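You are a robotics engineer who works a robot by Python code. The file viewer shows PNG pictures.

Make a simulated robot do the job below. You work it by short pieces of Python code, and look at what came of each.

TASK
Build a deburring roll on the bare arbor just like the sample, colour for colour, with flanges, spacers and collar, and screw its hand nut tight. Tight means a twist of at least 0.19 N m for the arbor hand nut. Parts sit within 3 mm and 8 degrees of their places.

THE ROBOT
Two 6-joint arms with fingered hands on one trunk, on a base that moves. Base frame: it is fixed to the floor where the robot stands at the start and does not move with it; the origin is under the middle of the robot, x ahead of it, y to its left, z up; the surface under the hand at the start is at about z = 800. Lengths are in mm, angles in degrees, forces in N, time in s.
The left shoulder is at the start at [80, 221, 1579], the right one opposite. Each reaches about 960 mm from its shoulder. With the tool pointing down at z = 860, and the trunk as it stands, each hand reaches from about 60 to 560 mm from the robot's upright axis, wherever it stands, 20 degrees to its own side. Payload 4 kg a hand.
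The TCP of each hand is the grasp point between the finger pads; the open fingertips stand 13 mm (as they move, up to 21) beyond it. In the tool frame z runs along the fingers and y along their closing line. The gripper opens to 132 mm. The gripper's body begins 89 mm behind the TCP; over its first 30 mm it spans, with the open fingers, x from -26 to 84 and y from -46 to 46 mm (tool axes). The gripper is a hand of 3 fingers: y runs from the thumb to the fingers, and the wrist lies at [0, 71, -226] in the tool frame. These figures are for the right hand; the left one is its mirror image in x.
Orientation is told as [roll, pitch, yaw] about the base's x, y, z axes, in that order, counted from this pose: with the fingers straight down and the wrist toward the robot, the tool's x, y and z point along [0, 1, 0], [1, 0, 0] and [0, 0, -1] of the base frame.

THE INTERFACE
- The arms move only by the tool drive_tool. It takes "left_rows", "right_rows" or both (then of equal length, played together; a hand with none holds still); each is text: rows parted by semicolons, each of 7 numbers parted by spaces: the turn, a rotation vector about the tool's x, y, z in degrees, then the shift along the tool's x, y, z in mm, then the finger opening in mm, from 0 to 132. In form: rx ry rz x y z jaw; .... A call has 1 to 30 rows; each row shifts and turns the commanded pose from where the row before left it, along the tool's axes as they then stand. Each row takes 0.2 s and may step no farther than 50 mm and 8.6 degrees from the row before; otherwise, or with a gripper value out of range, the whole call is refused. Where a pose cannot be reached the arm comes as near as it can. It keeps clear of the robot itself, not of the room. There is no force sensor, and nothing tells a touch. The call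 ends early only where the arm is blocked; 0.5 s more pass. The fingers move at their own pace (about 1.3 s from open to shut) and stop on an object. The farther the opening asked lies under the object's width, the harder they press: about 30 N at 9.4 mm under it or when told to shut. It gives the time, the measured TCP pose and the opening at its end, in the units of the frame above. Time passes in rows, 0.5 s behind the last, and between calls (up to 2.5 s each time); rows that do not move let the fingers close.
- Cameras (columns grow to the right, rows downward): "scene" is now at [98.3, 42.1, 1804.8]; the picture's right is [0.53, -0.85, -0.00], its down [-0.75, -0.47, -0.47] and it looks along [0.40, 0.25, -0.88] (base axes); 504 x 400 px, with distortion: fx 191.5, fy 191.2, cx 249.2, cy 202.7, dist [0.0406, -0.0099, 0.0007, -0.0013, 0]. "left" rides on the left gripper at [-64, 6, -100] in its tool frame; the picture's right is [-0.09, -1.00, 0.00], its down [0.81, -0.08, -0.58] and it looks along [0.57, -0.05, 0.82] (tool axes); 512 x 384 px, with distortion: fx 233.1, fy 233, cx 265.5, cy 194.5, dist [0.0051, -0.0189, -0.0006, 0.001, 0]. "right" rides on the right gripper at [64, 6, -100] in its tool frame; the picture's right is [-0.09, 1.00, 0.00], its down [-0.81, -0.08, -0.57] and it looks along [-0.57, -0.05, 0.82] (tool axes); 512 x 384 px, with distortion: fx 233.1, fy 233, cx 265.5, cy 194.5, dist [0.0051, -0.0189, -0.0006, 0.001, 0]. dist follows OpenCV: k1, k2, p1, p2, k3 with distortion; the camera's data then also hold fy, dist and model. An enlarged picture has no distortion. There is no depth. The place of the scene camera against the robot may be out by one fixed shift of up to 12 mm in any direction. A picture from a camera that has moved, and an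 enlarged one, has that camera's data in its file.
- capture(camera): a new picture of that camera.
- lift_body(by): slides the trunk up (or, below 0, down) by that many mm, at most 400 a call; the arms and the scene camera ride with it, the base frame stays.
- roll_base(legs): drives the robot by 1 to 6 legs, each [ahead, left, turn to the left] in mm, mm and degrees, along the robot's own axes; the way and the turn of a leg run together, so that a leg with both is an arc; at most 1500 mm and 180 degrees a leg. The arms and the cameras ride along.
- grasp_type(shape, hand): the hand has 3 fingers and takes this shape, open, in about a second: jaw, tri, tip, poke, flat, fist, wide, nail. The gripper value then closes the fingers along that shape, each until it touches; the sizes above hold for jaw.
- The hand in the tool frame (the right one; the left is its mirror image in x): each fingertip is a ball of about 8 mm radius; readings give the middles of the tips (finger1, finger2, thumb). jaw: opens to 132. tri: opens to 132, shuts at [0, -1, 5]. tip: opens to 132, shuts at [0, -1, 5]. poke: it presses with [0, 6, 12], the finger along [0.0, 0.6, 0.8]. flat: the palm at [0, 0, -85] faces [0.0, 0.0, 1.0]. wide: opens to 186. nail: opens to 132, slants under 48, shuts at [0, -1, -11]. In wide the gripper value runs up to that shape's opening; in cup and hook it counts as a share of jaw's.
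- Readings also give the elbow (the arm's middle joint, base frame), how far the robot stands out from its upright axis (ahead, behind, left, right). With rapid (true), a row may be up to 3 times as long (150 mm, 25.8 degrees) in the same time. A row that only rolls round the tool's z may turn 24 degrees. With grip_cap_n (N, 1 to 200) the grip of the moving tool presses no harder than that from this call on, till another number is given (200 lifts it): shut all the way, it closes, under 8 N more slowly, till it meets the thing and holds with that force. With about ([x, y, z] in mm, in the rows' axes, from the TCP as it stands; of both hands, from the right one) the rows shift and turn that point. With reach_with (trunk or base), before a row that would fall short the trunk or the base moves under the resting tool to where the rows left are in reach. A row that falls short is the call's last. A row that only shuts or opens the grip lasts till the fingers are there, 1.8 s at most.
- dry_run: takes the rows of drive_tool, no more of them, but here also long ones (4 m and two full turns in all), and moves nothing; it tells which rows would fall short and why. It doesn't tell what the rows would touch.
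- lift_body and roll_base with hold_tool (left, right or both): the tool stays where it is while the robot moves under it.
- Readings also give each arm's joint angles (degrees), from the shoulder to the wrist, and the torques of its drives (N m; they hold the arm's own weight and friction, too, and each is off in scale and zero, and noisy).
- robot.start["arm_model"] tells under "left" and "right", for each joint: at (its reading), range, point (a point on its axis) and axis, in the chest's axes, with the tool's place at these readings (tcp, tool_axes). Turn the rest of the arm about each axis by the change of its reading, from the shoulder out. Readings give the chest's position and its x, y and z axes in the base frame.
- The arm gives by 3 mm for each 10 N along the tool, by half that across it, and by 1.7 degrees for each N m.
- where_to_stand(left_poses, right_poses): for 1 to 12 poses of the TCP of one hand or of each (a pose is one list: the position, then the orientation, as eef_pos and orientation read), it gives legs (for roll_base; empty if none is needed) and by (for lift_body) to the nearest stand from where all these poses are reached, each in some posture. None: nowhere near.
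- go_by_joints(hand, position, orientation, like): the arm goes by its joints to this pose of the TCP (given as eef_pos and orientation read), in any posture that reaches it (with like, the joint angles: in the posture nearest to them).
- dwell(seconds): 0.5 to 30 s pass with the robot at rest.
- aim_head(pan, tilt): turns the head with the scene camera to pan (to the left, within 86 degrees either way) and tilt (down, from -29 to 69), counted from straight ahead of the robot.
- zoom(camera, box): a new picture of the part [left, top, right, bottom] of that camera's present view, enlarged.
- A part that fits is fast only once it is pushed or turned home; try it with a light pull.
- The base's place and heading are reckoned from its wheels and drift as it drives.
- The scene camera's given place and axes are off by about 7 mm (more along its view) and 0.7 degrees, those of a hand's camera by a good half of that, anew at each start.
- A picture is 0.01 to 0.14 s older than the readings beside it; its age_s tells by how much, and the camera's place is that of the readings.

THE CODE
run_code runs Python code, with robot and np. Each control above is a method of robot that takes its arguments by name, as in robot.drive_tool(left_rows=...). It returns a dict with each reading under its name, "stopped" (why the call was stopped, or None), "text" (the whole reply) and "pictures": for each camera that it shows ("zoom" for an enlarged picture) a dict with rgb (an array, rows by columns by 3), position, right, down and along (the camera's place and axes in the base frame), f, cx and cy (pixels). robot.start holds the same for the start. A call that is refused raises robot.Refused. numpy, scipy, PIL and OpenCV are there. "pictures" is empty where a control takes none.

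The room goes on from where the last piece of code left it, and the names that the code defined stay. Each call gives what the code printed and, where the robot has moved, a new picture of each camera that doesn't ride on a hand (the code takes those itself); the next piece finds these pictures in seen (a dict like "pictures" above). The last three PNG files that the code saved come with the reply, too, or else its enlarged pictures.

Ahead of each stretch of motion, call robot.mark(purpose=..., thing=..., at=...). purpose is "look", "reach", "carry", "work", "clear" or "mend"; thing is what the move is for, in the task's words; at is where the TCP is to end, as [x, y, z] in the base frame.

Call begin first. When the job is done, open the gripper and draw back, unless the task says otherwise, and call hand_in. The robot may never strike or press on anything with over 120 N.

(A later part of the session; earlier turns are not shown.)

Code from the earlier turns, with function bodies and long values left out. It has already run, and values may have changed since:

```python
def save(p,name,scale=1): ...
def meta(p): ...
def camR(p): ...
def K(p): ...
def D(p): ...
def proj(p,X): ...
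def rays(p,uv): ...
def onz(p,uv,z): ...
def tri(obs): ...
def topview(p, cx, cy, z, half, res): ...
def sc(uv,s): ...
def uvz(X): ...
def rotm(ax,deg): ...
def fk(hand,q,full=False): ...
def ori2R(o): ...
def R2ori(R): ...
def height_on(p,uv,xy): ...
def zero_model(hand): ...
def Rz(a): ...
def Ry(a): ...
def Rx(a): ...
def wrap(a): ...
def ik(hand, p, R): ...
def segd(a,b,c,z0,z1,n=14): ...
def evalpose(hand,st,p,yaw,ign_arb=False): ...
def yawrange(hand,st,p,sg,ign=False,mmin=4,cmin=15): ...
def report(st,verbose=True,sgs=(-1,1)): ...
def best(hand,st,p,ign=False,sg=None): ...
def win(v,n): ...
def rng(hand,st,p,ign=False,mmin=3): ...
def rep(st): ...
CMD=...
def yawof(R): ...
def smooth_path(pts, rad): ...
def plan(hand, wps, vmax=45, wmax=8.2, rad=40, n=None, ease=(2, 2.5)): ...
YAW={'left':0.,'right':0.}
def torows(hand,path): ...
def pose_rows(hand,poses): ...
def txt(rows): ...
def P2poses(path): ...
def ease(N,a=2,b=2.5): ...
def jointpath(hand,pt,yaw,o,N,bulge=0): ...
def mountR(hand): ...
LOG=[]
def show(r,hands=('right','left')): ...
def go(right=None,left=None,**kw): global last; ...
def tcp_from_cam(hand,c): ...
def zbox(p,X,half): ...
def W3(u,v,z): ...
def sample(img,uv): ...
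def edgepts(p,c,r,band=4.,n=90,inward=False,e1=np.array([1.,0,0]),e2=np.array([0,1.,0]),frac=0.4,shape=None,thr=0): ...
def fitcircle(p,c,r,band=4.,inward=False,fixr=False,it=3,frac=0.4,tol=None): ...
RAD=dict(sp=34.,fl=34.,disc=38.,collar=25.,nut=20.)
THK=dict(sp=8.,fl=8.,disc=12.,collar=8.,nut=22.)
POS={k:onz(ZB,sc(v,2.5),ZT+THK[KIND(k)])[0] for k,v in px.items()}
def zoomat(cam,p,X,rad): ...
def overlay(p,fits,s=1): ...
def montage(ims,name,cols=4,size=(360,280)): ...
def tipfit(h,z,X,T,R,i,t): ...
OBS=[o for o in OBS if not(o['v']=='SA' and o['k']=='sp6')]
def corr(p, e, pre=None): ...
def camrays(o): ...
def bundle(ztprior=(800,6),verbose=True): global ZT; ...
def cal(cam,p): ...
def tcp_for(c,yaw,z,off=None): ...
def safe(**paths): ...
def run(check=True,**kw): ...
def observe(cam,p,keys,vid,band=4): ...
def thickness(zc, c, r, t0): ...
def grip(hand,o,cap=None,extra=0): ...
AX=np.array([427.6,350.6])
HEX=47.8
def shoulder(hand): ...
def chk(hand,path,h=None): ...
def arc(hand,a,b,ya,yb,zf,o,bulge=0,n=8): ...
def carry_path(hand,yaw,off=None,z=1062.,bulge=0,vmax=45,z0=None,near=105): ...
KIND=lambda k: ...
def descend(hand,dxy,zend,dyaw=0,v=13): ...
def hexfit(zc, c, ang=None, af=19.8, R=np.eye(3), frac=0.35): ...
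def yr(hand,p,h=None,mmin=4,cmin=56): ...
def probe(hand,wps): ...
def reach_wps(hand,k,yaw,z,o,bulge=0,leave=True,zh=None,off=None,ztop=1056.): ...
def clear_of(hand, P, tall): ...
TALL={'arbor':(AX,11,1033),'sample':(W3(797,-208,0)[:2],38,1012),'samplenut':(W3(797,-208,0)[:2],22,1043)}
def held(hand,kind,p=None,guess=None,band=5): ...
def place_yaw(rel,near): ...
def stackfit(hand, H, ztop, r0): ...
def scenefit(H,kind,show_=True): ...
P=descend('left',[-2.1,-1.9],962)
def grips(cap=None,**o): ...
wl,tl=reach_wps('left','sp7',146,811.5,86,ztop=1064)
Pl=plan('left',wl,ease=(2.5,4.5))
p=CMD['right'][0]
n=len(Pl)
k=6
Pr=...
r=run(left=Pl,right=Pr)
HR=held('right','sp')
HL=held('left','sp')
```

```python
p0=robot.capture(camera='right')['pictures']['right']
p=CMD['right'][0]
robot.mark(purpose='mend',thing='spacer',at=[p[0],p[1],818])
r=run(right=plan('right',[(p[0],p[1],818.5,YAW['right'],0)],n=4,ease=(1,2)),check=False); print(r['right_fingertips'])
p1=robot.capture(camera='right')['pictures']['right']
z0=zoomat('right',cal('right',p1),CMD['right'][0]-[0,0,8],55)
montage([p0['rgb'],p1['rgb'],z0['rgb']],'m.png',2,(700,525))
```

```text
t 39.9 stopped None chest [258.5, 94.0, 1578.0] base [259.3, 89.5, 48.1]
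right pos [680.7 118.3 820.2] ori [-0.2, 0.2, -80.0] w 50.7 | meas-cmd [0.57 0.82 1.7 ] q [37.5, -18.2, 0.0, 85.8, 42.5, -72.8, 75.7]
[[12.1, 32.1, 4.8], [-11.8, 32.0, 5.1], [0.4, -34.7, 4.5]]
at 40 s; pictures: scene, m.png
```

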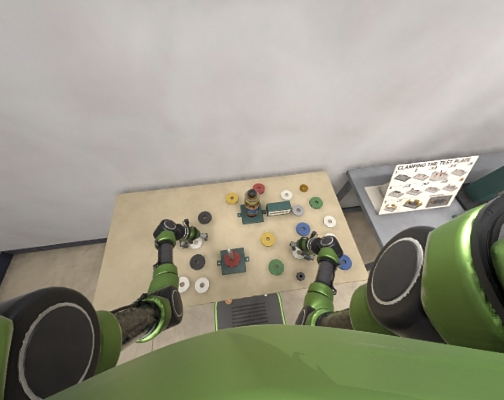

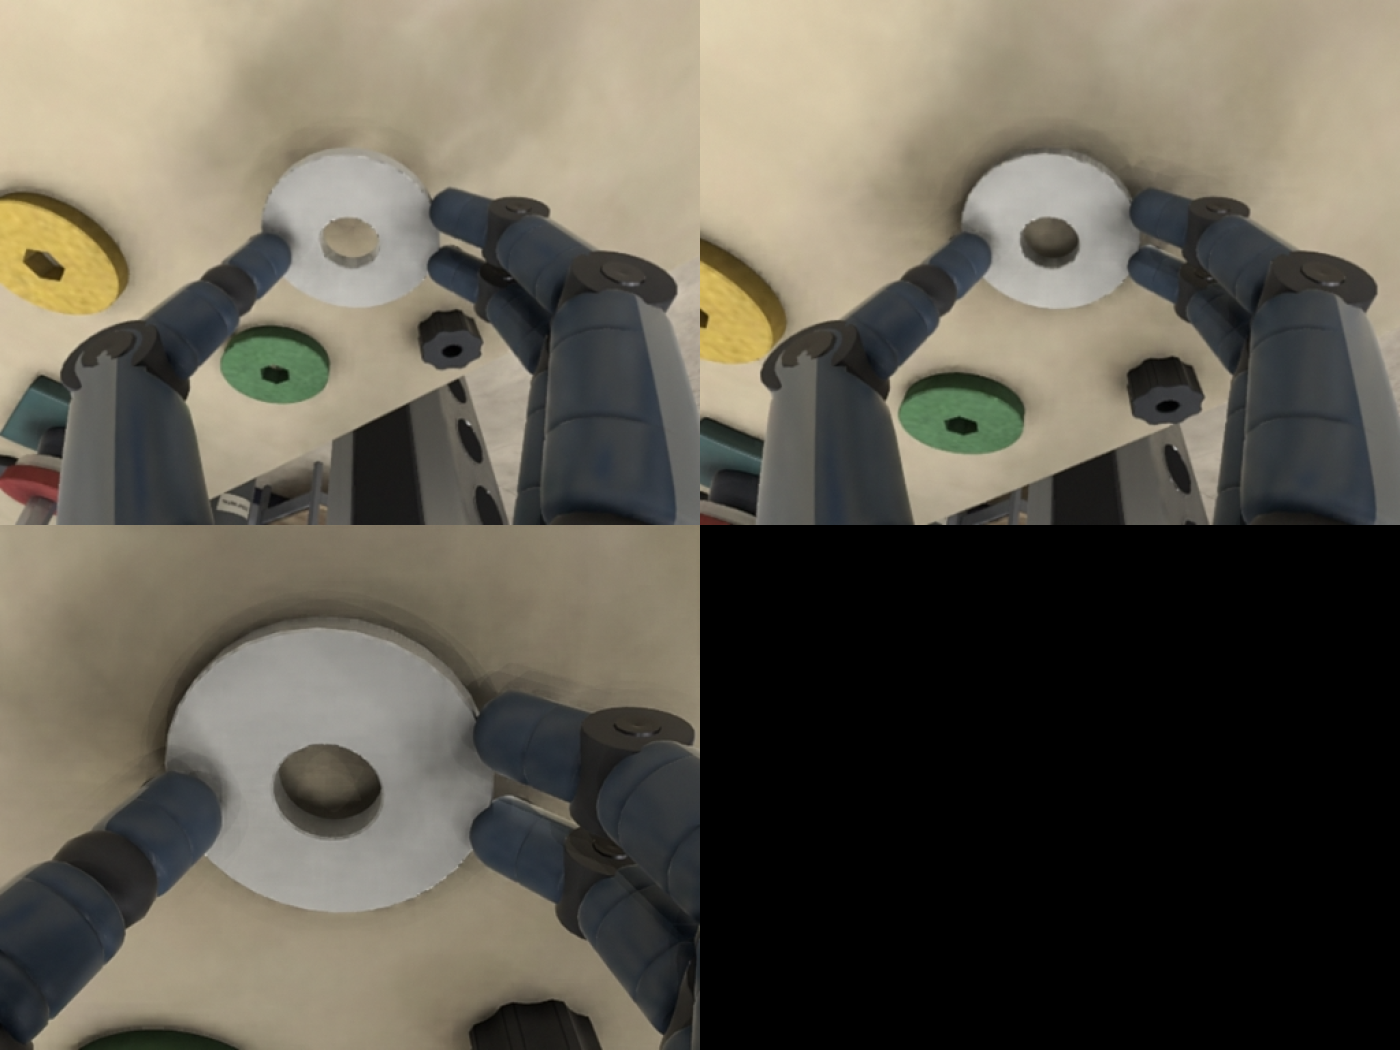

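```python
p=CMD['right'][0].copy(); R=CMD['right'][1]; q=p+R@[0,-3.5,0]; y=YAW['right']; pl=CMD['left'][0]
Pr=np.array([np.r_[p[:2],818.5,y,66],np.r_[p[:2],818.5,y,80],np.r_[q[:2],817,y,82],np.r_[q[:2],813,y,82],np.r_[q[:2],811.3,y,82]])
Pl=np.array([np.r_[pl[:2],812.5,YAW['left'],86]]*5)
r=run(right=Pr,left=Pl,check=False); print(r['right_fingertips'])
HR=held('right','sp'); HL=held('left','sp'); 
S=robot.capture(camera='scene')['pictures']['scene']
z1=zoomat('scene',cal('scene',S),CMD['right'][0],70)
z2=zoomat('right',cal('right',HR['p']),HR['T']+HR['R']@[0,-48,6],20)
montage([HR['im'],z1['rgb'],z2['rgb']],'m.png',2,(700,525))
```

```text
t 42.6 stopped None chest [258.4, 93.8, 1579.0] base [259.2, 89.5, 48.1]
right pos [680.4 124.2 815.3] ori [-0.1, 1.4, -80.0] w 83.2 | meas-cmd [0.88 3.28 4.  ] q [37.3, -17.8, 0.0, 84.5, 43.9, -72.3, 74.9]
left pos [371.5 566.8 815.3] ori [0.0, -0.3, 146.0] w 85.8 | meas-cmd [-0.25  2.19  2.8 ] q [13.0, 1.1, 0.0, 66.7, 40.9, -76.3, 71.6]
[[11.5, 49.1, 5.6], [-12.5, 48.6, 4.9], [0.0, -53.8, 3.3]]
right held sp centre(tool) [-25.91  -1.24  46.  ] tilt [0.29 1.25] n 57  | tcp-cmd [-0.06  2.28  5.38]
left held sp centre(tool) [1.56 0.73 7.66] tilt [ 0.46 -0.24] n 84  | tcp-cmd [-0.26  1.87  2.19]
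at 43 s; pictures: scene, m.png
```

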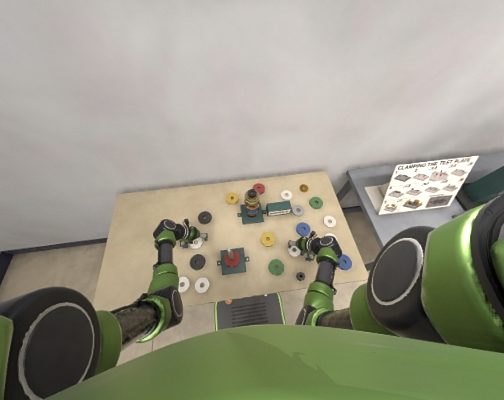

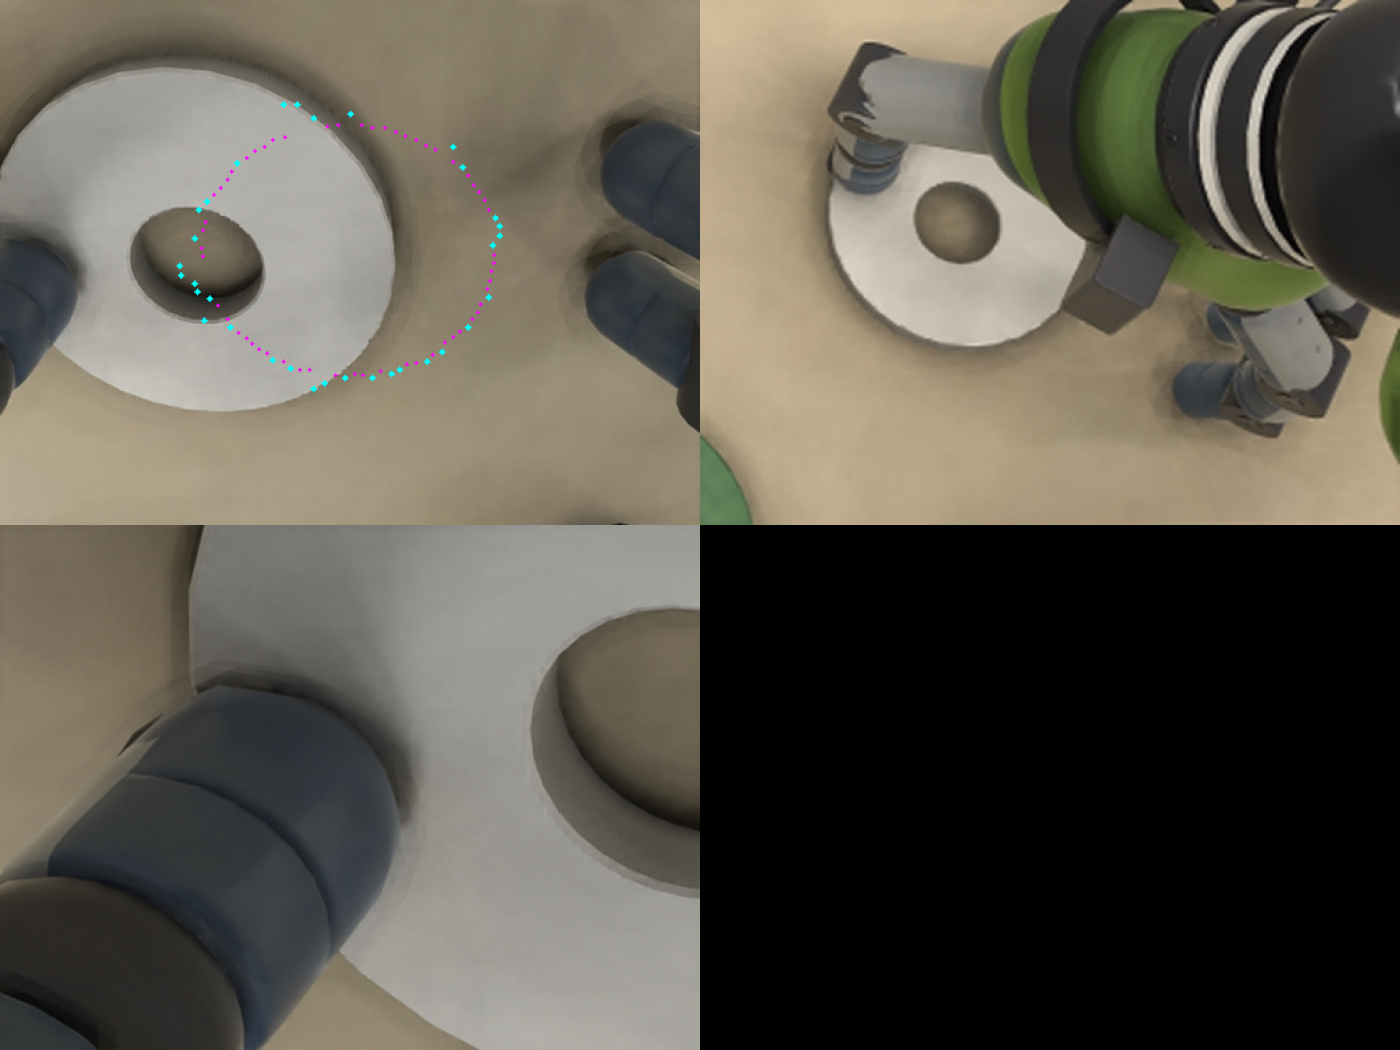

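```python
g=HR['T']+HR['R']@[0,-24,8]; g[2]=807.6
f=fitcircle(cal('scene',z1),g,33.8,band=6,it=4,fixr=True); print(f['c'],f['n'])
zc=cal('right',zoomat('right',cal('right',HR['p']),g,46)); f2=fitcircle(zc,f['c'],33.8,band=4,it=4,fixr=True); print(f2['c'],f2['n'])
POS['sp1']=(f['c']+f2['c'])/2; OBS=[o for o in OBS]  # the older views of it stay under their own name
for o in OBS:
    if o['k']=='sp1': o['k']='sp1old'
POS['sp1old']=np.array([680.1,116.8,807.5])
if f['n']>35 and np.linalg.norm(f['c']-f2['c'])<3:
    p=CMD['right'][0].copy(); y=YAW['right']; t=tcp_for(POS['sp1'],y,811.8)
    Pr=plan('right',[(p[0],p[1],832,y,86),(t[0],t[1],832,y,86),(*t,y,86)],vmax=14,rad=8,ease=(1,2)); print(Pr)
    robot.mark(purpose='mend',thing='spacer',at=t.tolist())
    r=run(right=Pr); print(r['right_fingertips'])
    HR=held('right','sp'); montage([HR['im']],'m.png',1,(700,525))
```

```text
[674.78 148.12 807.6 ] 46
[673.49 148.1  807.6 ] 76
[[679.52 120.92 817.1  -80.    83.12]
 [679.34 121.86 828.55 -80.    85.33]
 [677.33 132.02 832.   -80.    86.  ]
 [675.09 143.39 831.85 -80.    86.  ]
 [673.93 149.29 823.4  -80.    86.  ]
 [673.93 149.29 814.7  -80.    86.  ]
 [673.93 149.29 811.8  -80.    86.  ]]
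right rows 7 min margin 43.2 nan 0
t 44.6 stopped None chest [258.7, 94.1, 1579.0] base [259.2, 89.5, 48.1]
right pos [673.9 149.9 814.8] ori [-0.3, -0.5, -80.0] w 85.4 | meas-cmd [-0.03  0.61  3.  ] q [28.6, -17.5, 0.0, 84.3, 43.4, -66.4, 81.8]
[[11.5, 51.2, 5.4], [-12.8, 49.9, 5.4], [-0.1, -51.8, 4.0]]
right held sp centre(tool) [0.21 6.8  6.29] tilt [-0.2  -0.04] n 81  | tcp-cmd [-0.85  0.08  2.81]
at 45 s; pictures: scene, m.png
```

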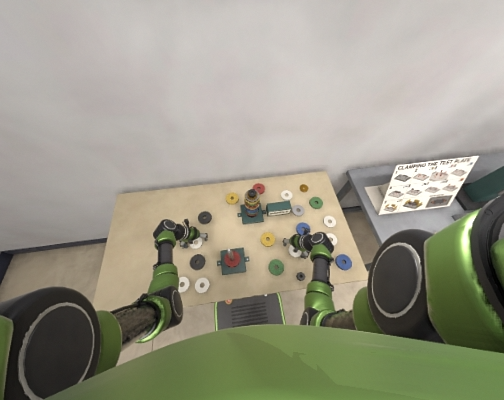

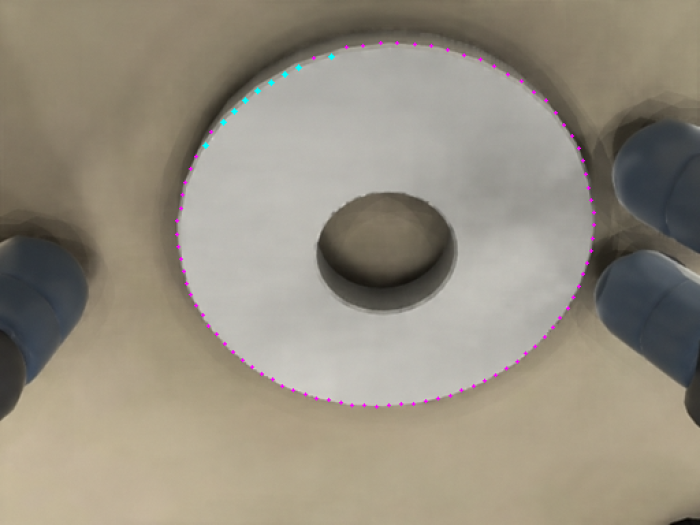

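```python
p=CMD['right'][0].copy(); y=YAW['right']; q=p+CMD['right'][1]@[0.8,4.5,0]; q[2]=813.3
r=run(right=np.array([np.r_[q,y,76],np.r_[q,y,70]]),check=False,grip_cap_n=4)
r=grip('right',0,4)
HR=held('right','sp'); im0=HR['im']
```

```text
t 45.7 stopped None chest [259.1, 94.4, 1577.7] base [259.3, 89.5, 48.1]
right pos [674.4 145.5 813.7] ori [-0.3, -0.2, -80.0] w 66.7 | meas-cmd [-1.1  0.5  0.4] q [30.0, -17.5, 0.0, 84.4, 43.4, -67.4, 80.8]
t 46.4 stopped None chest [259.0, 94.4, 1577.7] base [259.3, 89.5, 48.1]
right pos [674.2 145.4 813.9] ori [-0.3, -0.1, -80.0] w 61.2 | meas-cmd [-1.3  0.4  0.6] q [30.0, -17.6, 0.0, 84.4, 43.5, -67.5, 80.7]
[[12.1, 38.3, 4.5], [-12.2, 39.3, 5.4], [0.1, -39.1, 4.5]]
right held sp centre(tool) [-0.5   0.73  6.69] tilt [-0.05  0.06] n 71  | tcp-cmd [-0.35 -0.3   0.55]
at 46 s; pictures: scene, 202_zoom.png
```

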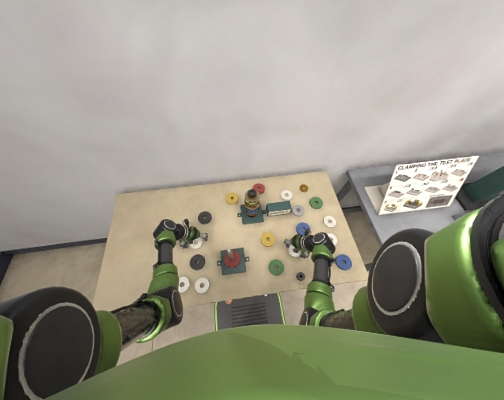

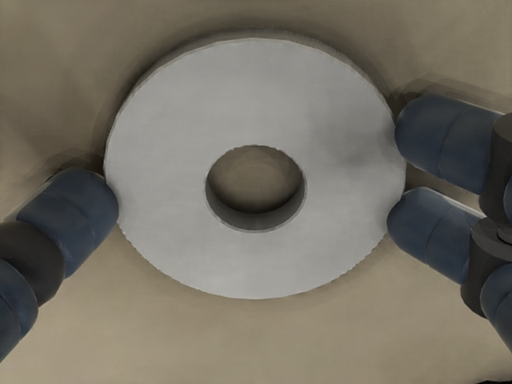

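```python
p=CMD['right'][0].copy()
robot.mark(purpose='carry',thing='spacer',at=[*AX,962])
r=run(right=np.array([np.r_[p[:2],p[2]+d,y,0] for d in(2,6,13,21)]),check=False); print(r['right_fingertips'])
HR=held('right','sp'); montage([HR['im']],'m.png',1,(700,525))
```

```text
t 47.8 stopped None chest [259.2, 94.2, 1577.7] base [259.3, 89.5, 48.1]
right pos [674.2 145.2 835.4] ori [-0.3, 0.1, -80.0] w 60.8 | meas-cmd [-1.3  0.2  1.1] q [30.1, -19.1, 0.0, 89.4, 42.6, -70.1, 83.1]
[[12.1, 38.3, 4.5], [-12.2, 39.3, 5.4], [0.1, -39.1, 4.5]]
right held sp centre(tool) [0.01 0.64 6.65] tilt [-0.3   0.06] n 45  | tcp-cmd [-0.76  1.08 -0.42]
at 48 s; pictures: scene, m.png
```

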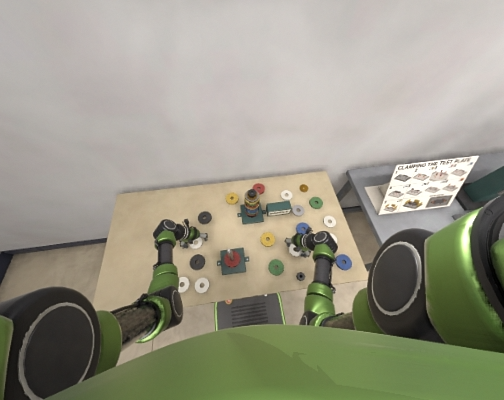

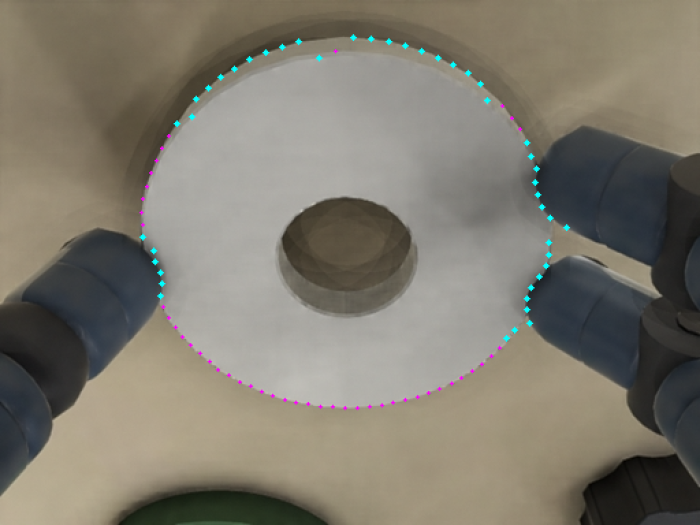

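```python
H2=held('right','sp'); print(np.abs(H2['z']['rgb'].astype(float)-HR['z']['rgb']).mean())
if abs(H2['c'][2]-HR['c'][2])<0.6:
    P,t=carry_path('right',-50,off=np.array([0.2,0.7,0]),bulge=10,vmax=40,z0=870,z=1060)
    print(clear_of('right',P,TALL)); r=run(right=P)
    HR=held('right','sp'); f,im1=stackfit('right',HR,862,38); a,b,im2=scenefit(HR,'sp')
    montage([HR['p']['rgb'],HR['im'],im1,im2],'m.png',2,(640,480))
```

```text
right held sp centre(tool) [-0.36  0.42  6.92] tilt [-0.1   0.48] n 48  | tcp-cmd [-0.76  1.08 -0.42]
1.0346713595920138
{'arbor': 18, 'sample': 107, 'samplenut': 116, 'sign0': 143, 'sign1': 140, 'sign2': 140, 'sign3': 144}
right rows 16 min margin 23.1 nan 0
t 51.6 stopped None chest [258.9, 94.8, 1577.7] base [259.3, 89.5, 48.1]
right pos [ 426.9  351.5 1061.9] ori [0.2, -0.1, -50.0] w 60.9 | meas-cmd [-0.1   0.49  1.9 ] q [-42.7, -12.5, 0.0, 122.7, 24.3, -78.3, 142.8]
right held sp centre(tool) [-0.6   0.56  7.69] tilt [0.1  0.02] n 57  | tcp-cmd [ 0.97  1.07 -0.06]
stack top by hand cam [428.39 352.23 862.  ] n 53 tool [ -0.05  -0.09 197.94]
hand cam: part [ 427.89  351.28 1052.25] | scene: part [428.29 351.  ] 37 stud [428.02 350.87] 79
at 52 s; pictures: scene, m.png
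```

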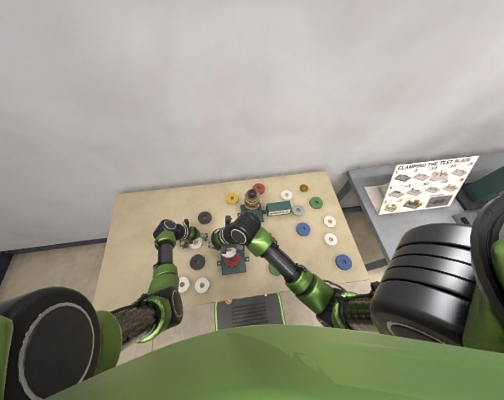

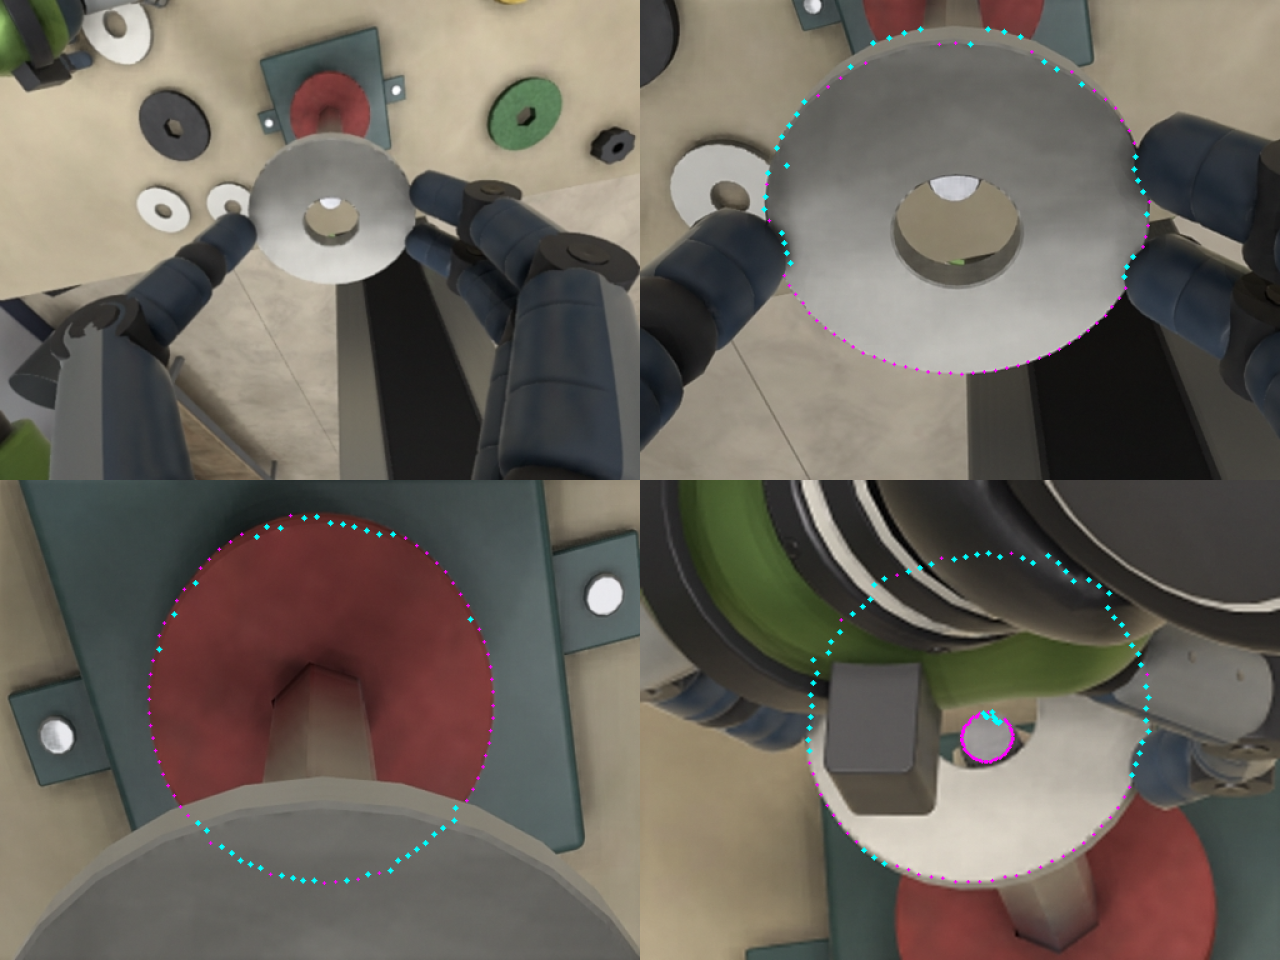

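```python
def seated(hand,ztop,kind):
    p=robot.capture(camera=hand)['pictures'][hand]; X=np.array([*AX,ztop]); z=zoomat(hand,cal(hand,p),X,RAD[kind]+14); zc=cal(hand,z)
    f=fitcircle(zc,X,RAD[kind]-0.25,band=3,it=4); o=zc['position']; c=o+(f['c']-o)*(RAD[kind]-0.25)/f['r']
    print('top of stack seen at',c,'expected',ztop,'n',f['n']); return overlay(z,[f])
r=run(right=descend('right',[-0.2,0.1],962))
robot.mark(purpose='clear',thing='spacer',at=CMD['right'][0].tolist())
r=grips(14,right=84); im1=seated('right',870,'sp')
wr,tr=reach_wps('right','greenA',-45,814,96,bulge=10,ztop=1064); Pr=plan('right',wr,ease=(2.5,4.5)); print(chk('right',Pr).round(0)[:,-2:].min(0),clear_of('right',Pr,TALL))
montage([im1],'m.png',1,(640,480))
```

```text
right rows 11 min margin 26.0 nan 0
t 54.1 stopped None chest [259.0, 94.8, 1577.7] base [259.3, 89.5, 48.1]
right pos [427.9 351.4 962.6] ori [0.1, -0.1, -50.0] w 60.6 | meas-cmd [1.1  0.29 0.6 ] q [-42.7, -13.8, 0.0, 107.3, 26.9, -63.2, 135.2]
t 55.3 stopped None chest [259.0, 94.8, 1577.7] base [259.3, 89.5, 48.1]
right pos [427.8 351.5 962.6] ori [0.2, 0.0, -50.0] w 84.9 | meas-cmd [1.   0.39 0.6 ] q [-42.7, -13.8, 0.0, 107.3, 26.9, -63.2, 135.2]
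top of stack seen at [428.15 351.7  870.02] expected 870 n 64
[86. 19.] {'arbor': 13, 'sample': 163, 'samplenut': 171, 'sign0': 187, 'sign1': 191, 'sign2': 198, 'sign3': 209}
at 55 s; pictures: scene, m.png
```

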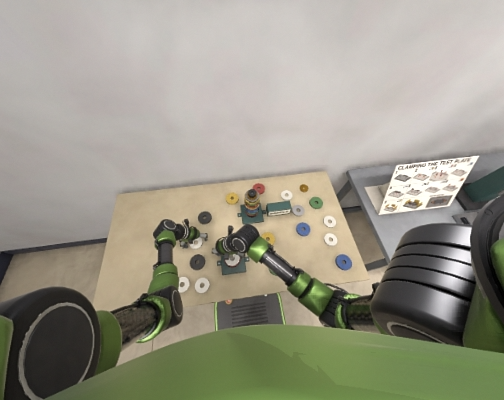

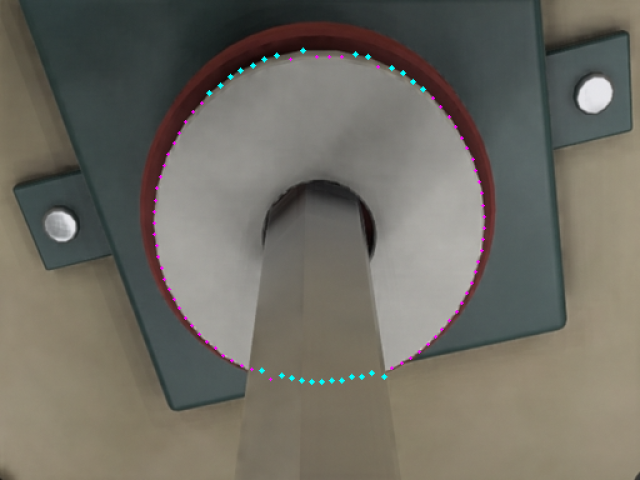

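```python
robot.mark(purpose='reach',thing='green disc',at=tr.tolist())
r=run(right=Pr)
HR=held('right','disc'); im0=HR['im']
assert np.abs(HR['ch'][:2]).max()<5
r=grip('right',0,9); HR=held('right','disc')
y=place_yaw(HR['rel'],-50); print('place yaw',y)
P,t=carry_path('right',y,off=np.r_[HR['ch'][:2],0]+[0.6,0.3,0]); print(clear_of('right',P,TALL))
robot.mark(purpose='carry',thing='green disc',at=[*t[:2],962])
r=run(right=P)
HR=held('right','disc'); f,im1=stackfit('right',HR,870,34); a,b,im2=scenefit(HR,'disc')
montage([im0,HR['im'],im1,im2],'m.png',2,(640,480))
```

```text
right rows 15 min margin 18.6 nan 0
t 59.8 stopped None chest [258.9, 94.9, 1577.9] base [259.3, 89.5, 48.1]
right pos [543.  167.4 814.5] ori [-0.3, 0.2, -45.2] w 96.1 | meas-cmd [-1.1  -0.96  0.5 ] q [5.0, -25.6, 0.0, 89.5, 42.8, -71.5, 71.5]
right held disc centre(tool) [ 0.57 -0.26  2.41] tilt [0.32 0.25] n 75 hex rel 46.6 af 19.79 n 192 centre [-0.06 -0.34  2.41] | tcp-cmd [ 0.65  0.04 -0.58]
t 61.3 stopped None chest [259.3, 94.5, 1577.8] base [259.3, 89.5, 48.1]
right pos [544.8 166.6 815.7] ori [-0.3, -0.1, -45.2] w 70.8 | meas-cmd [ 0.7  -1.76  1.7 ] q [4.9, -25.7, 0.0, 89.7, 42.6, -71.5, 71.7]
[[12.0, 45.7, 5.2], [-12.2, 43.9, 5.1], [-0.3, -43.4, 3.5]]
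right held disc centre(tool) [0.65 1.85 2.67] tilt [0.2  0.17] n 65 hex rel 46.8 af 19.83 n 192 centre [-0.03  1.82  2.68] | tcp-cmd [ 0.84 -1.19 -1.08]
place yaw -59.00119523513979
{'arbor': 14, 'sample': 174, 'samplenut': 180, 'sign0': 189, 'sign1': 192, 'sign2': 200, 'sign3': 210}
right rows 13 min margin 16.6 nan 0
t 64.4 stopped None chest [259.3, 95.4, 1577.8] base [259.2, 89.5, 48.1]
right pos [ 425.8  352.5 1062.5] ori [0.0, 0.2, -58.9] w 69.1 | meas-cmd [-0.22  0.38  0.5 ] q [-44.3, -13.3, 0.0, 123.7, 18.8, -74.7, 152.3]
right held disc centre(tool) [0.92 2.4  2.88] tilt [0.19 0.01] n 53 hex rel 47.2 af 19.88 n 181 centre [0.3  2.37 2.88] | tcp-cmd [0.49 0.99 0.26]
stack top by hand cam [427.98 351.82 870.  ] n 49 tool [  1.04   2.38 192.26]
hand cam: part [ 427.97  351.24 1059.38] | scene: part [425.94 348.42] 29 stud [429.25 352.59] 50
at 64 s; pictures: scene, m.png
```

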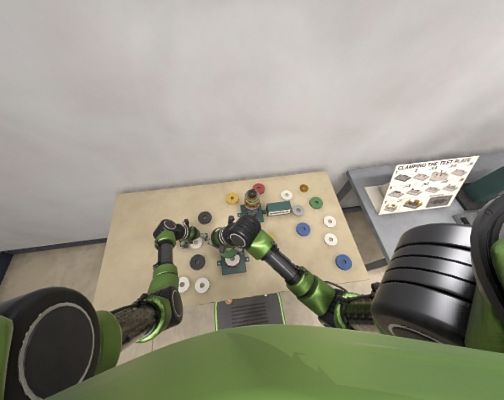

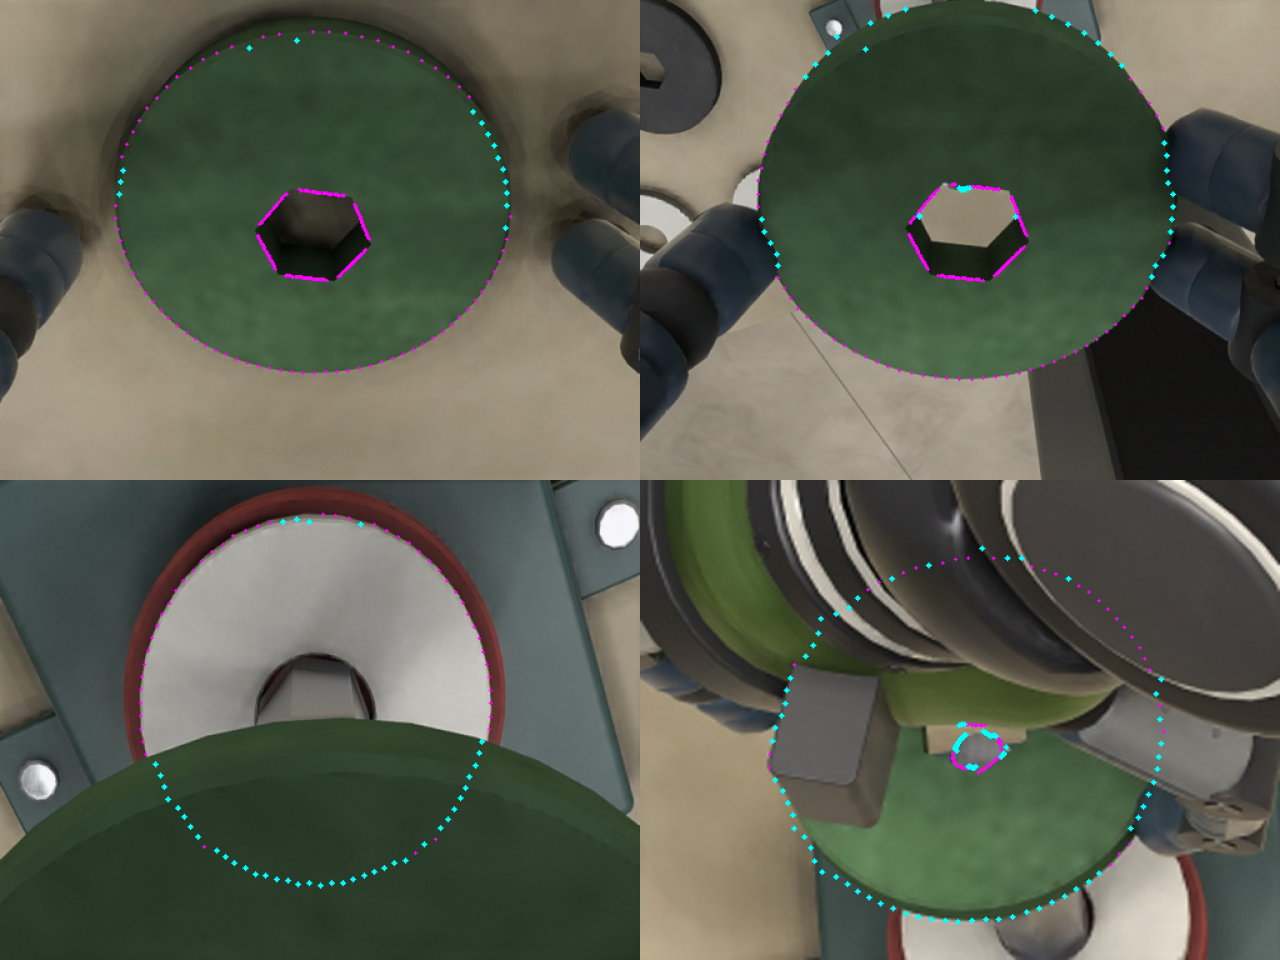

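```python
Pr=descend('right',[0.1,0.2],962,dyaw=-0.3); pl=CMD['left'][0].copy()
Pl=np.array([np.r_[pl[:2],812.5,YAW['left'],86]]*(len(Pr)-3)+[np.r_[pl[:2],813.6,YAW['left'],o] for o in(80,74,72)])
r=run(right=Pr,left=Pl); print(r['right_joint torques'])
HR=held('right','disc'); 
assert abs(r['right_eef_pos'][2]-962)<3.5
robot.mark(purpose='clear',thing='green disc',at=CMD['right'][0].tolist())
r=grips(right=92); im1=seated('right',882,'disc')
robot.mark(purpose='reach',thing='spacer',at=CMD['left'][0].tolist())
r=grip('left',0,4); HL=held('left','sp')
montage([HR['p']['rgb'],im1,HL['im']],'m.png',2,(640,480))
```

```text
right rows 11 min margin 19.7 nan 0
left rows 11 min margin 38.7 nan 0
t 67.0 stopped None chest [257.8, 95.2, 1579.2] base [259.2, 89.5, 48.1]
right pos [426.4 354.1 962. ] ori [-0.1, 0.1, -59.4] w 69.1 | meas-cmd [0.28 1.78 0.  ] q [-44.4, -14.8, 0.0, 108.2, 21.0, -58.4, 146.7]
left pos [371.8 566.5 814.7] ori [0.0, -0.2, 146.0] w 62.7 | meas-cmd [0.05 1.89 1.1 ] q [13.0, 1.0, 0.0, 66.9, 40.9, -76.5, 71.7]
[-0.7, 5.24, -2.31, 3.55, 0.05, 0.38, -0.08]
right held disc centre(tool) [0.84 1.98 2.95] tilt [-0.22 -0.06] n 43 hex rel 17.0 af 23.21 n 102 centre [-0.25  1.59  2.95] | tcp-cmd [ 0.15 -0.13  0.23]
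t 68.2 stopped None chest [258.1, 95.0, 1579.2] base [259.3, 89.5, 48.1]
right pos [426.4 351.5 961. ] ori [-0.1, 0.1, -59.4] w 93.3 | meas-cmd [ 0.28 -0.82 -1.  ] q [-44.5, -14.8, 0.0, 108.1, 21.0, -58.3, 146.7]
top of stack seen at [426.57 352.56 882.05] expected 882 n 50
t 68.7 stopped None chest [258.1, 95.0, 1579.2] base [259.3, 89.5, 48.1]
left pos [372.1 566.3 814.7] ori [0.1, -0.2, 146.0] w 61.7 | meas-cmd [0.35 1.69 1.1 ] q [13.0, 1.0, 0.0, 66.9, 40.9, -76.5, 71.7]
[[-11.8, 40.9, 5.5], [11.7, 41.4, 5.3], [-0.3, -38.5, 4.4]]
left held sp centre(tool) [1.6  2.02 7.58] tilt [ 0.09 -0.23] n 67  | tcp-cmd [0.27 1.26 1.13]
at 69 s; pictures: scene, m.png
```

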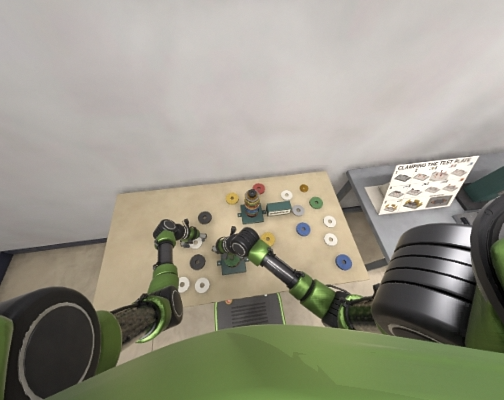

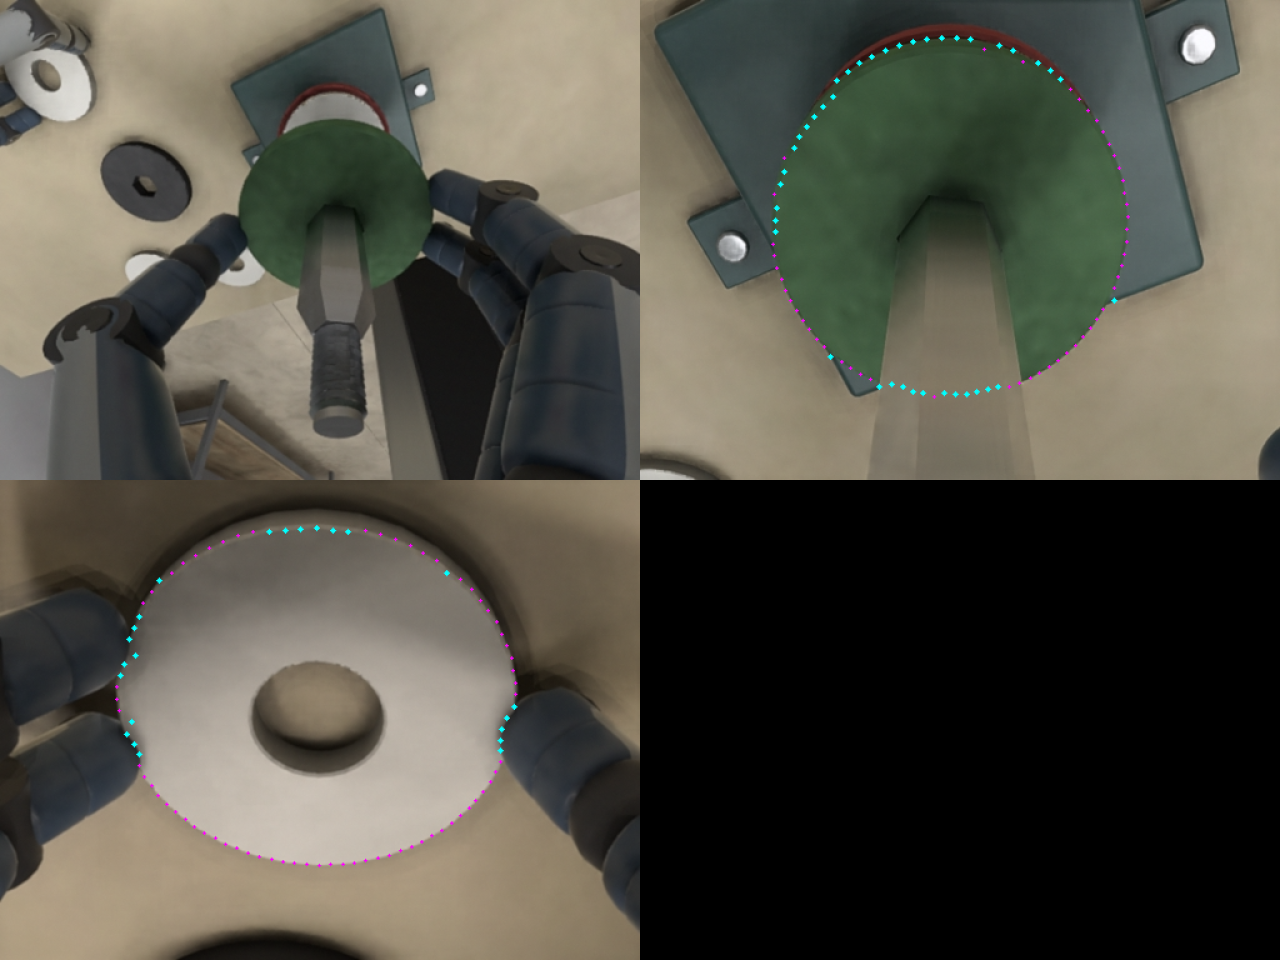

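```python
def tail_lift(hand,n,ds=(2,6,13,21)):
    p=CMD[hand][0]; return np.array([np.r_[p,YAW[hand],0]]*(n-len(ds))+[np.r_[p[:2],p[2]+d,YAW[hand],0] for d in ds])
wr,tr=reach_wps('right','blueA',-72,814,96,ztop=1064); Pr=plan('right',wr,ease=(2.5,4.5)); print(clear_of('right',Pr,TALL))
robot.mark(purpose='reach',thing='blue disc',at=tr.tolist())
r=run(right=Pr,left=tail_lift('left',len(Pr)))
HL2=held('left','sp'); HR=held('right','disc')
montage([HL2['im'],HR['im']],'m.png',2,(640,480))
```

```text
{'arbor': 13, 'sample': 40, 'samplenut': 45, 'sign0': 75, 'sign1': 60, 'sign2': 42, 'sign3': 32}
right rows 19 min margin 20.2 nan 0
left rows 19 min margin 35.8 nan 0
t 73.2 stopped None chest [259.5, 95.7, 1578.1] base [259.2, 89.5, 48.1]
right pos [800.5 175.9 814. ] ori [-0.1, -0.2, -72.1] w 95.6 | meas-cmd [-0.32 -0.34  0.  ] q [31.8, 3.2, 0.0, 64.3, 41.9, -73.8, 74.1]
left pos [372.4 565.  834. ] ori [0.1, 0.2, 145.9] w 61.1 | meas-cmd [ 0.65  0.39 -0.6 ] q [13.2, -0.7, 0.0, 72.5, 40.7, -79.6, 74.2]
left held sp centre(tool) [1.01 1.45 8.08] tilt [0.83 0.01] n 44  | tcp-cmd [-0.75  0.5  -0.35]
right held disc centre(tool) [-0.18  0.76  2.49] tilt [0.12 0.04] n 63 hex rel 38.3 af 19.80 n 192 centre [-0.83  0.72  2.49] | tcp-cmd [-0.56  0.87 -0.66]
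at 73 s; pictures: scene, m.png
```

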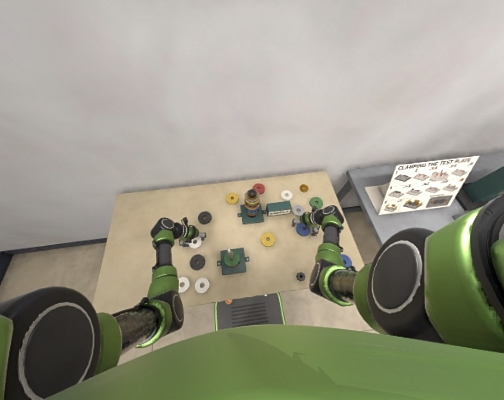

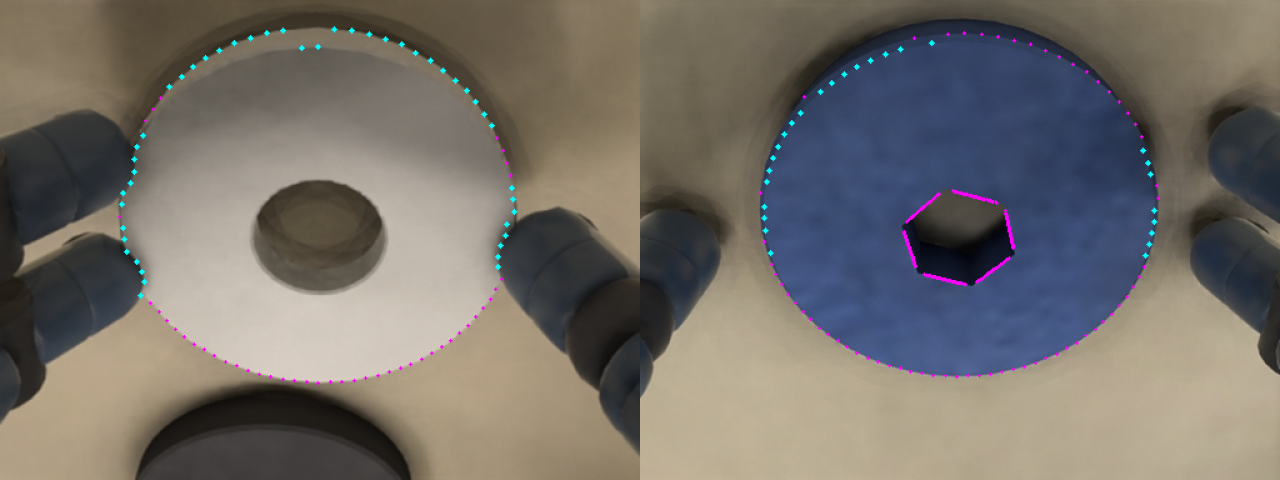

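```python
BIAS={'left':np.array([-1.5,-1.7]),'right':np.array([-0.5,-0.3])}
TOP=882.
def put(hand,kind,name,H,yaw_near,bulge=0,vmax=42,zend=None,zh=1060.):
    global TOP
    c=H.get('ch',H['c']); y=place_yaw(H['rel'],yaw_near) if kind=='disc' else yaw_near
    R=ori2R([0,0,y]); off=np.r_[c[:2],0]+[0,0.3 if kind=='disc' else 0,0]-R.T@np.r_[BIAS[hand],0]
    zend=zend or max(962.,TOP+THK[kind]+c[2]+3)
    P,t=carry_path(hand,y,off=off,bulge=bulge,vmax=vmax,z0=max(868,CMD[hand][0][2]+30),z=zh); cl=clear_of(hand,P,TALL); print(cl)
    assert min(cl.values())>=10
    robot.mark(purpose='carry',thing=name,at=[*t[:2],zend])
    r=run(**{hand:P}); return finish_put(hand,kind,name,c,zend)
def finish_put(hand,kind,name,c,zend):
    H2=held(hand,kind,guess=c); c2=H2.get('ch',H2['c']); R=CMD[hand][1]
    d=AX+BIAS[hand]-(CMD[hand][0]+R@np.r_[c2[:2],0])[:2]; dy=(HEX-H2['rel']-YAW[hand]+30)%60-30 if kind=='disc' else 0
    print('correction',d,round(dy,1)); montage([H2['p']['rgb'],H2['im']],'hover.png',2,(640,480))
    assert np.linalg.norm(d)<3 and abs(dy)<4 and abs(c2[2]-c[2])<2.2 and np.degrees(np.abs(H2['tilt'])).max()<3, 'part moved in the hand'
    r=run(**{hand:descend(hand,d,zend,dyaw=dy)})
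    assert abs(r[hand+'_eef_pos'][2]-zend)<4, 'did not go down freely'
    return H2
def release(hand,kind,name,cap=None,**other):
    global TOP
    robot.mark(purpose='clear',thing=name,at=CMD[hand][0].tolist())
    r=grips(cap,**{hand:2*RAD[kind]+16},**other); TOP+=THK[kind]; im=seated(hand,TOP,kind); montage([im],'seat.png',1,(560,420))
put('left','sp','spacer',HL2,134); release('left','sp','spacer')
```

```text
{'arbor': 20, 'sample': 178, 'samplenut': 185, 'sign0': 312, 'sign1': 331, 'sign2': 350, 'sign3': 370}
left rows 13 min margin 14.4 nan 0
t 76.4 stopped None chest [259.5, 96.0, 1578.5] base [259.2, 89.5, 48.1]
left pos [ 427.9  349.1 1060.3] ori [-0.1, 0.1, 134.2] w 37.8 | meas-cmd [0.07 0.54 0.3 ] q [-25.0, -18.9, 0.0, 127.8, 37.0, -91.6, 117.8]
left held sp centre(tool) [29.27  1.49 53.69] tilt [-0.09 -0.34] n 54  | tcp-cmd [ 1.37 -0.8   0.28]
correction [20.36 19.59] 0
Traceback (most recent call last):
  File "code51", line 25, in <module>
    put('left','sp','spacer',HL2,134); release('left','sp','spacer')
    ~~~^^^^^^^^^^^^^^^^^^^^^^^^^^^^^^
  File "code51", line 12, in put
    r=run(**{hand:P}); return finish_put(hand,kind,name,c,zend)
                              ~~~~~~~~~~^^^^^^^^^^^^^^^^^^^^^^^
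  File "code51", line 17, in finish_put
    assert np.linalg.norm(d)<3 and abs(dy)<4 and abs(c2[2]-c[2])<2.2 and np.degrees(np.abs(H2['tilt'])).max()<3, 'part moved in the hand'
           ^^^^^^^^^^^^^^^^^^^^^^^^^^^^^^^^^^^^^^^^^^^^^^^^^^^^^^^^^^^^^^^^^^^^^^^^^^^^^^^^^^^^^^^^^^^^^^^^^^^^
AssertionError: part moved in the hand
at 77 s; pictures: scene, hover.png
```

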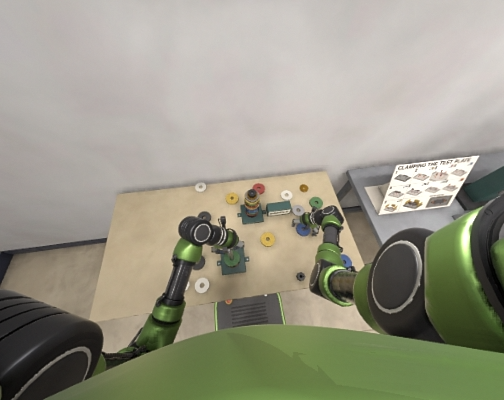

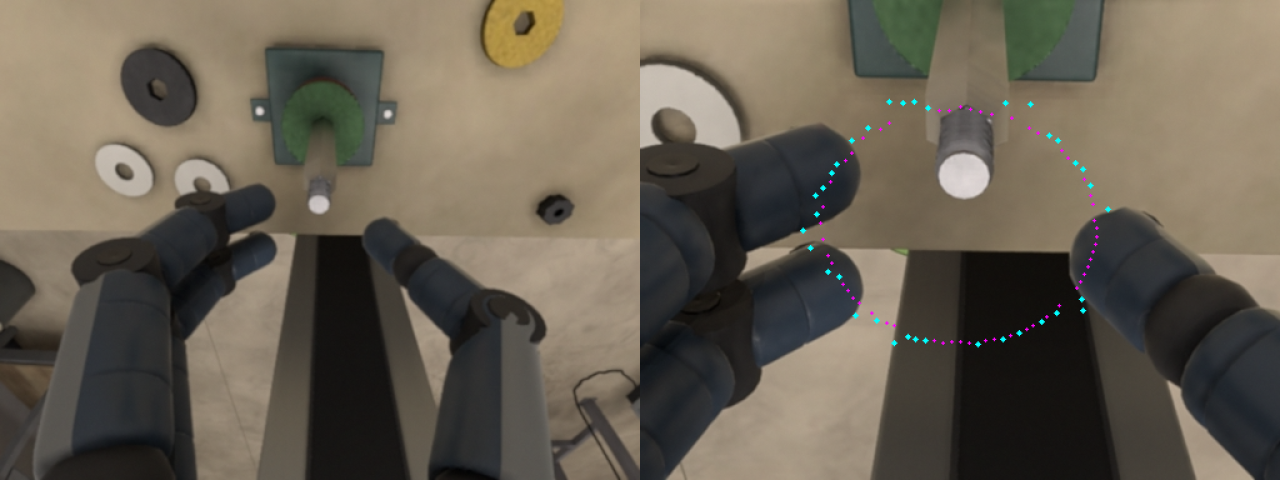

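```python
S=robot.capture(camera='scene')['pictures']['scene']; Sc=cal('scene',S)
g=onz(Sc,[[200.5,187]],807.6)[0]; z=zoomat('scene',Sc,g,70); f=fitcircle(cal('scene',z),g,33.8,band=8,it=4); print(f['c'],uvz(f['c']),f['r'],f['n'])
zz=robot.zoom(camera='scene',box=[160,170,350,310])['pictures']['zoom']; save(zz,'s.png',2.4)
montage([overlay(z,[f])],'m.png',1,(640,500)); SPX=f['c']
for h in(1578,1450,1400,1350,1300): print(h,yr('left',[*SPX[:2],813],h))
print([ (l[1]['t'],l[1]['left_gripper_width'],l[1]['left_fingertips']) for l in LOG[-5:]])
```

```text
[623.15 802.05 807.6 ] [[1012.74   77.12  807.6 ]] 33.753462311854264 90
1578 []
1450 []
1400 []
1350 [[188, 218], [236, 266]]
1300 [[166, 218], [236, 288]]
[(67.0, 62.7, [[-11.8, 40.9, 5.5], [11.7, 41.4, 5.3], [0.2, -39.2, 4.7]]), (68.2, 63.2, [[-11.8, 40.9, 5.5], [11.7, 41.4, 5.3], [0.2, -39.2, 4.7]]), (68.7, 61.7, [[-11.8, 40.9, 5.5], [11.7, 41.4, 5.3], [-0.3, -38.5, 4.4]]), (73.2, 61.1, [[-12.3, 39.8, 4.8], [11.9, 41.0, 4.7], [-0.3, -38.5, 4.4]]), (76.4, 37.8, [[-11.9, 27.9, 5.4], [11.8, 28.5, 5.6], [0.2, -26.5, 4.2]])]
at 78 s; pictures: s.png, m.png
```

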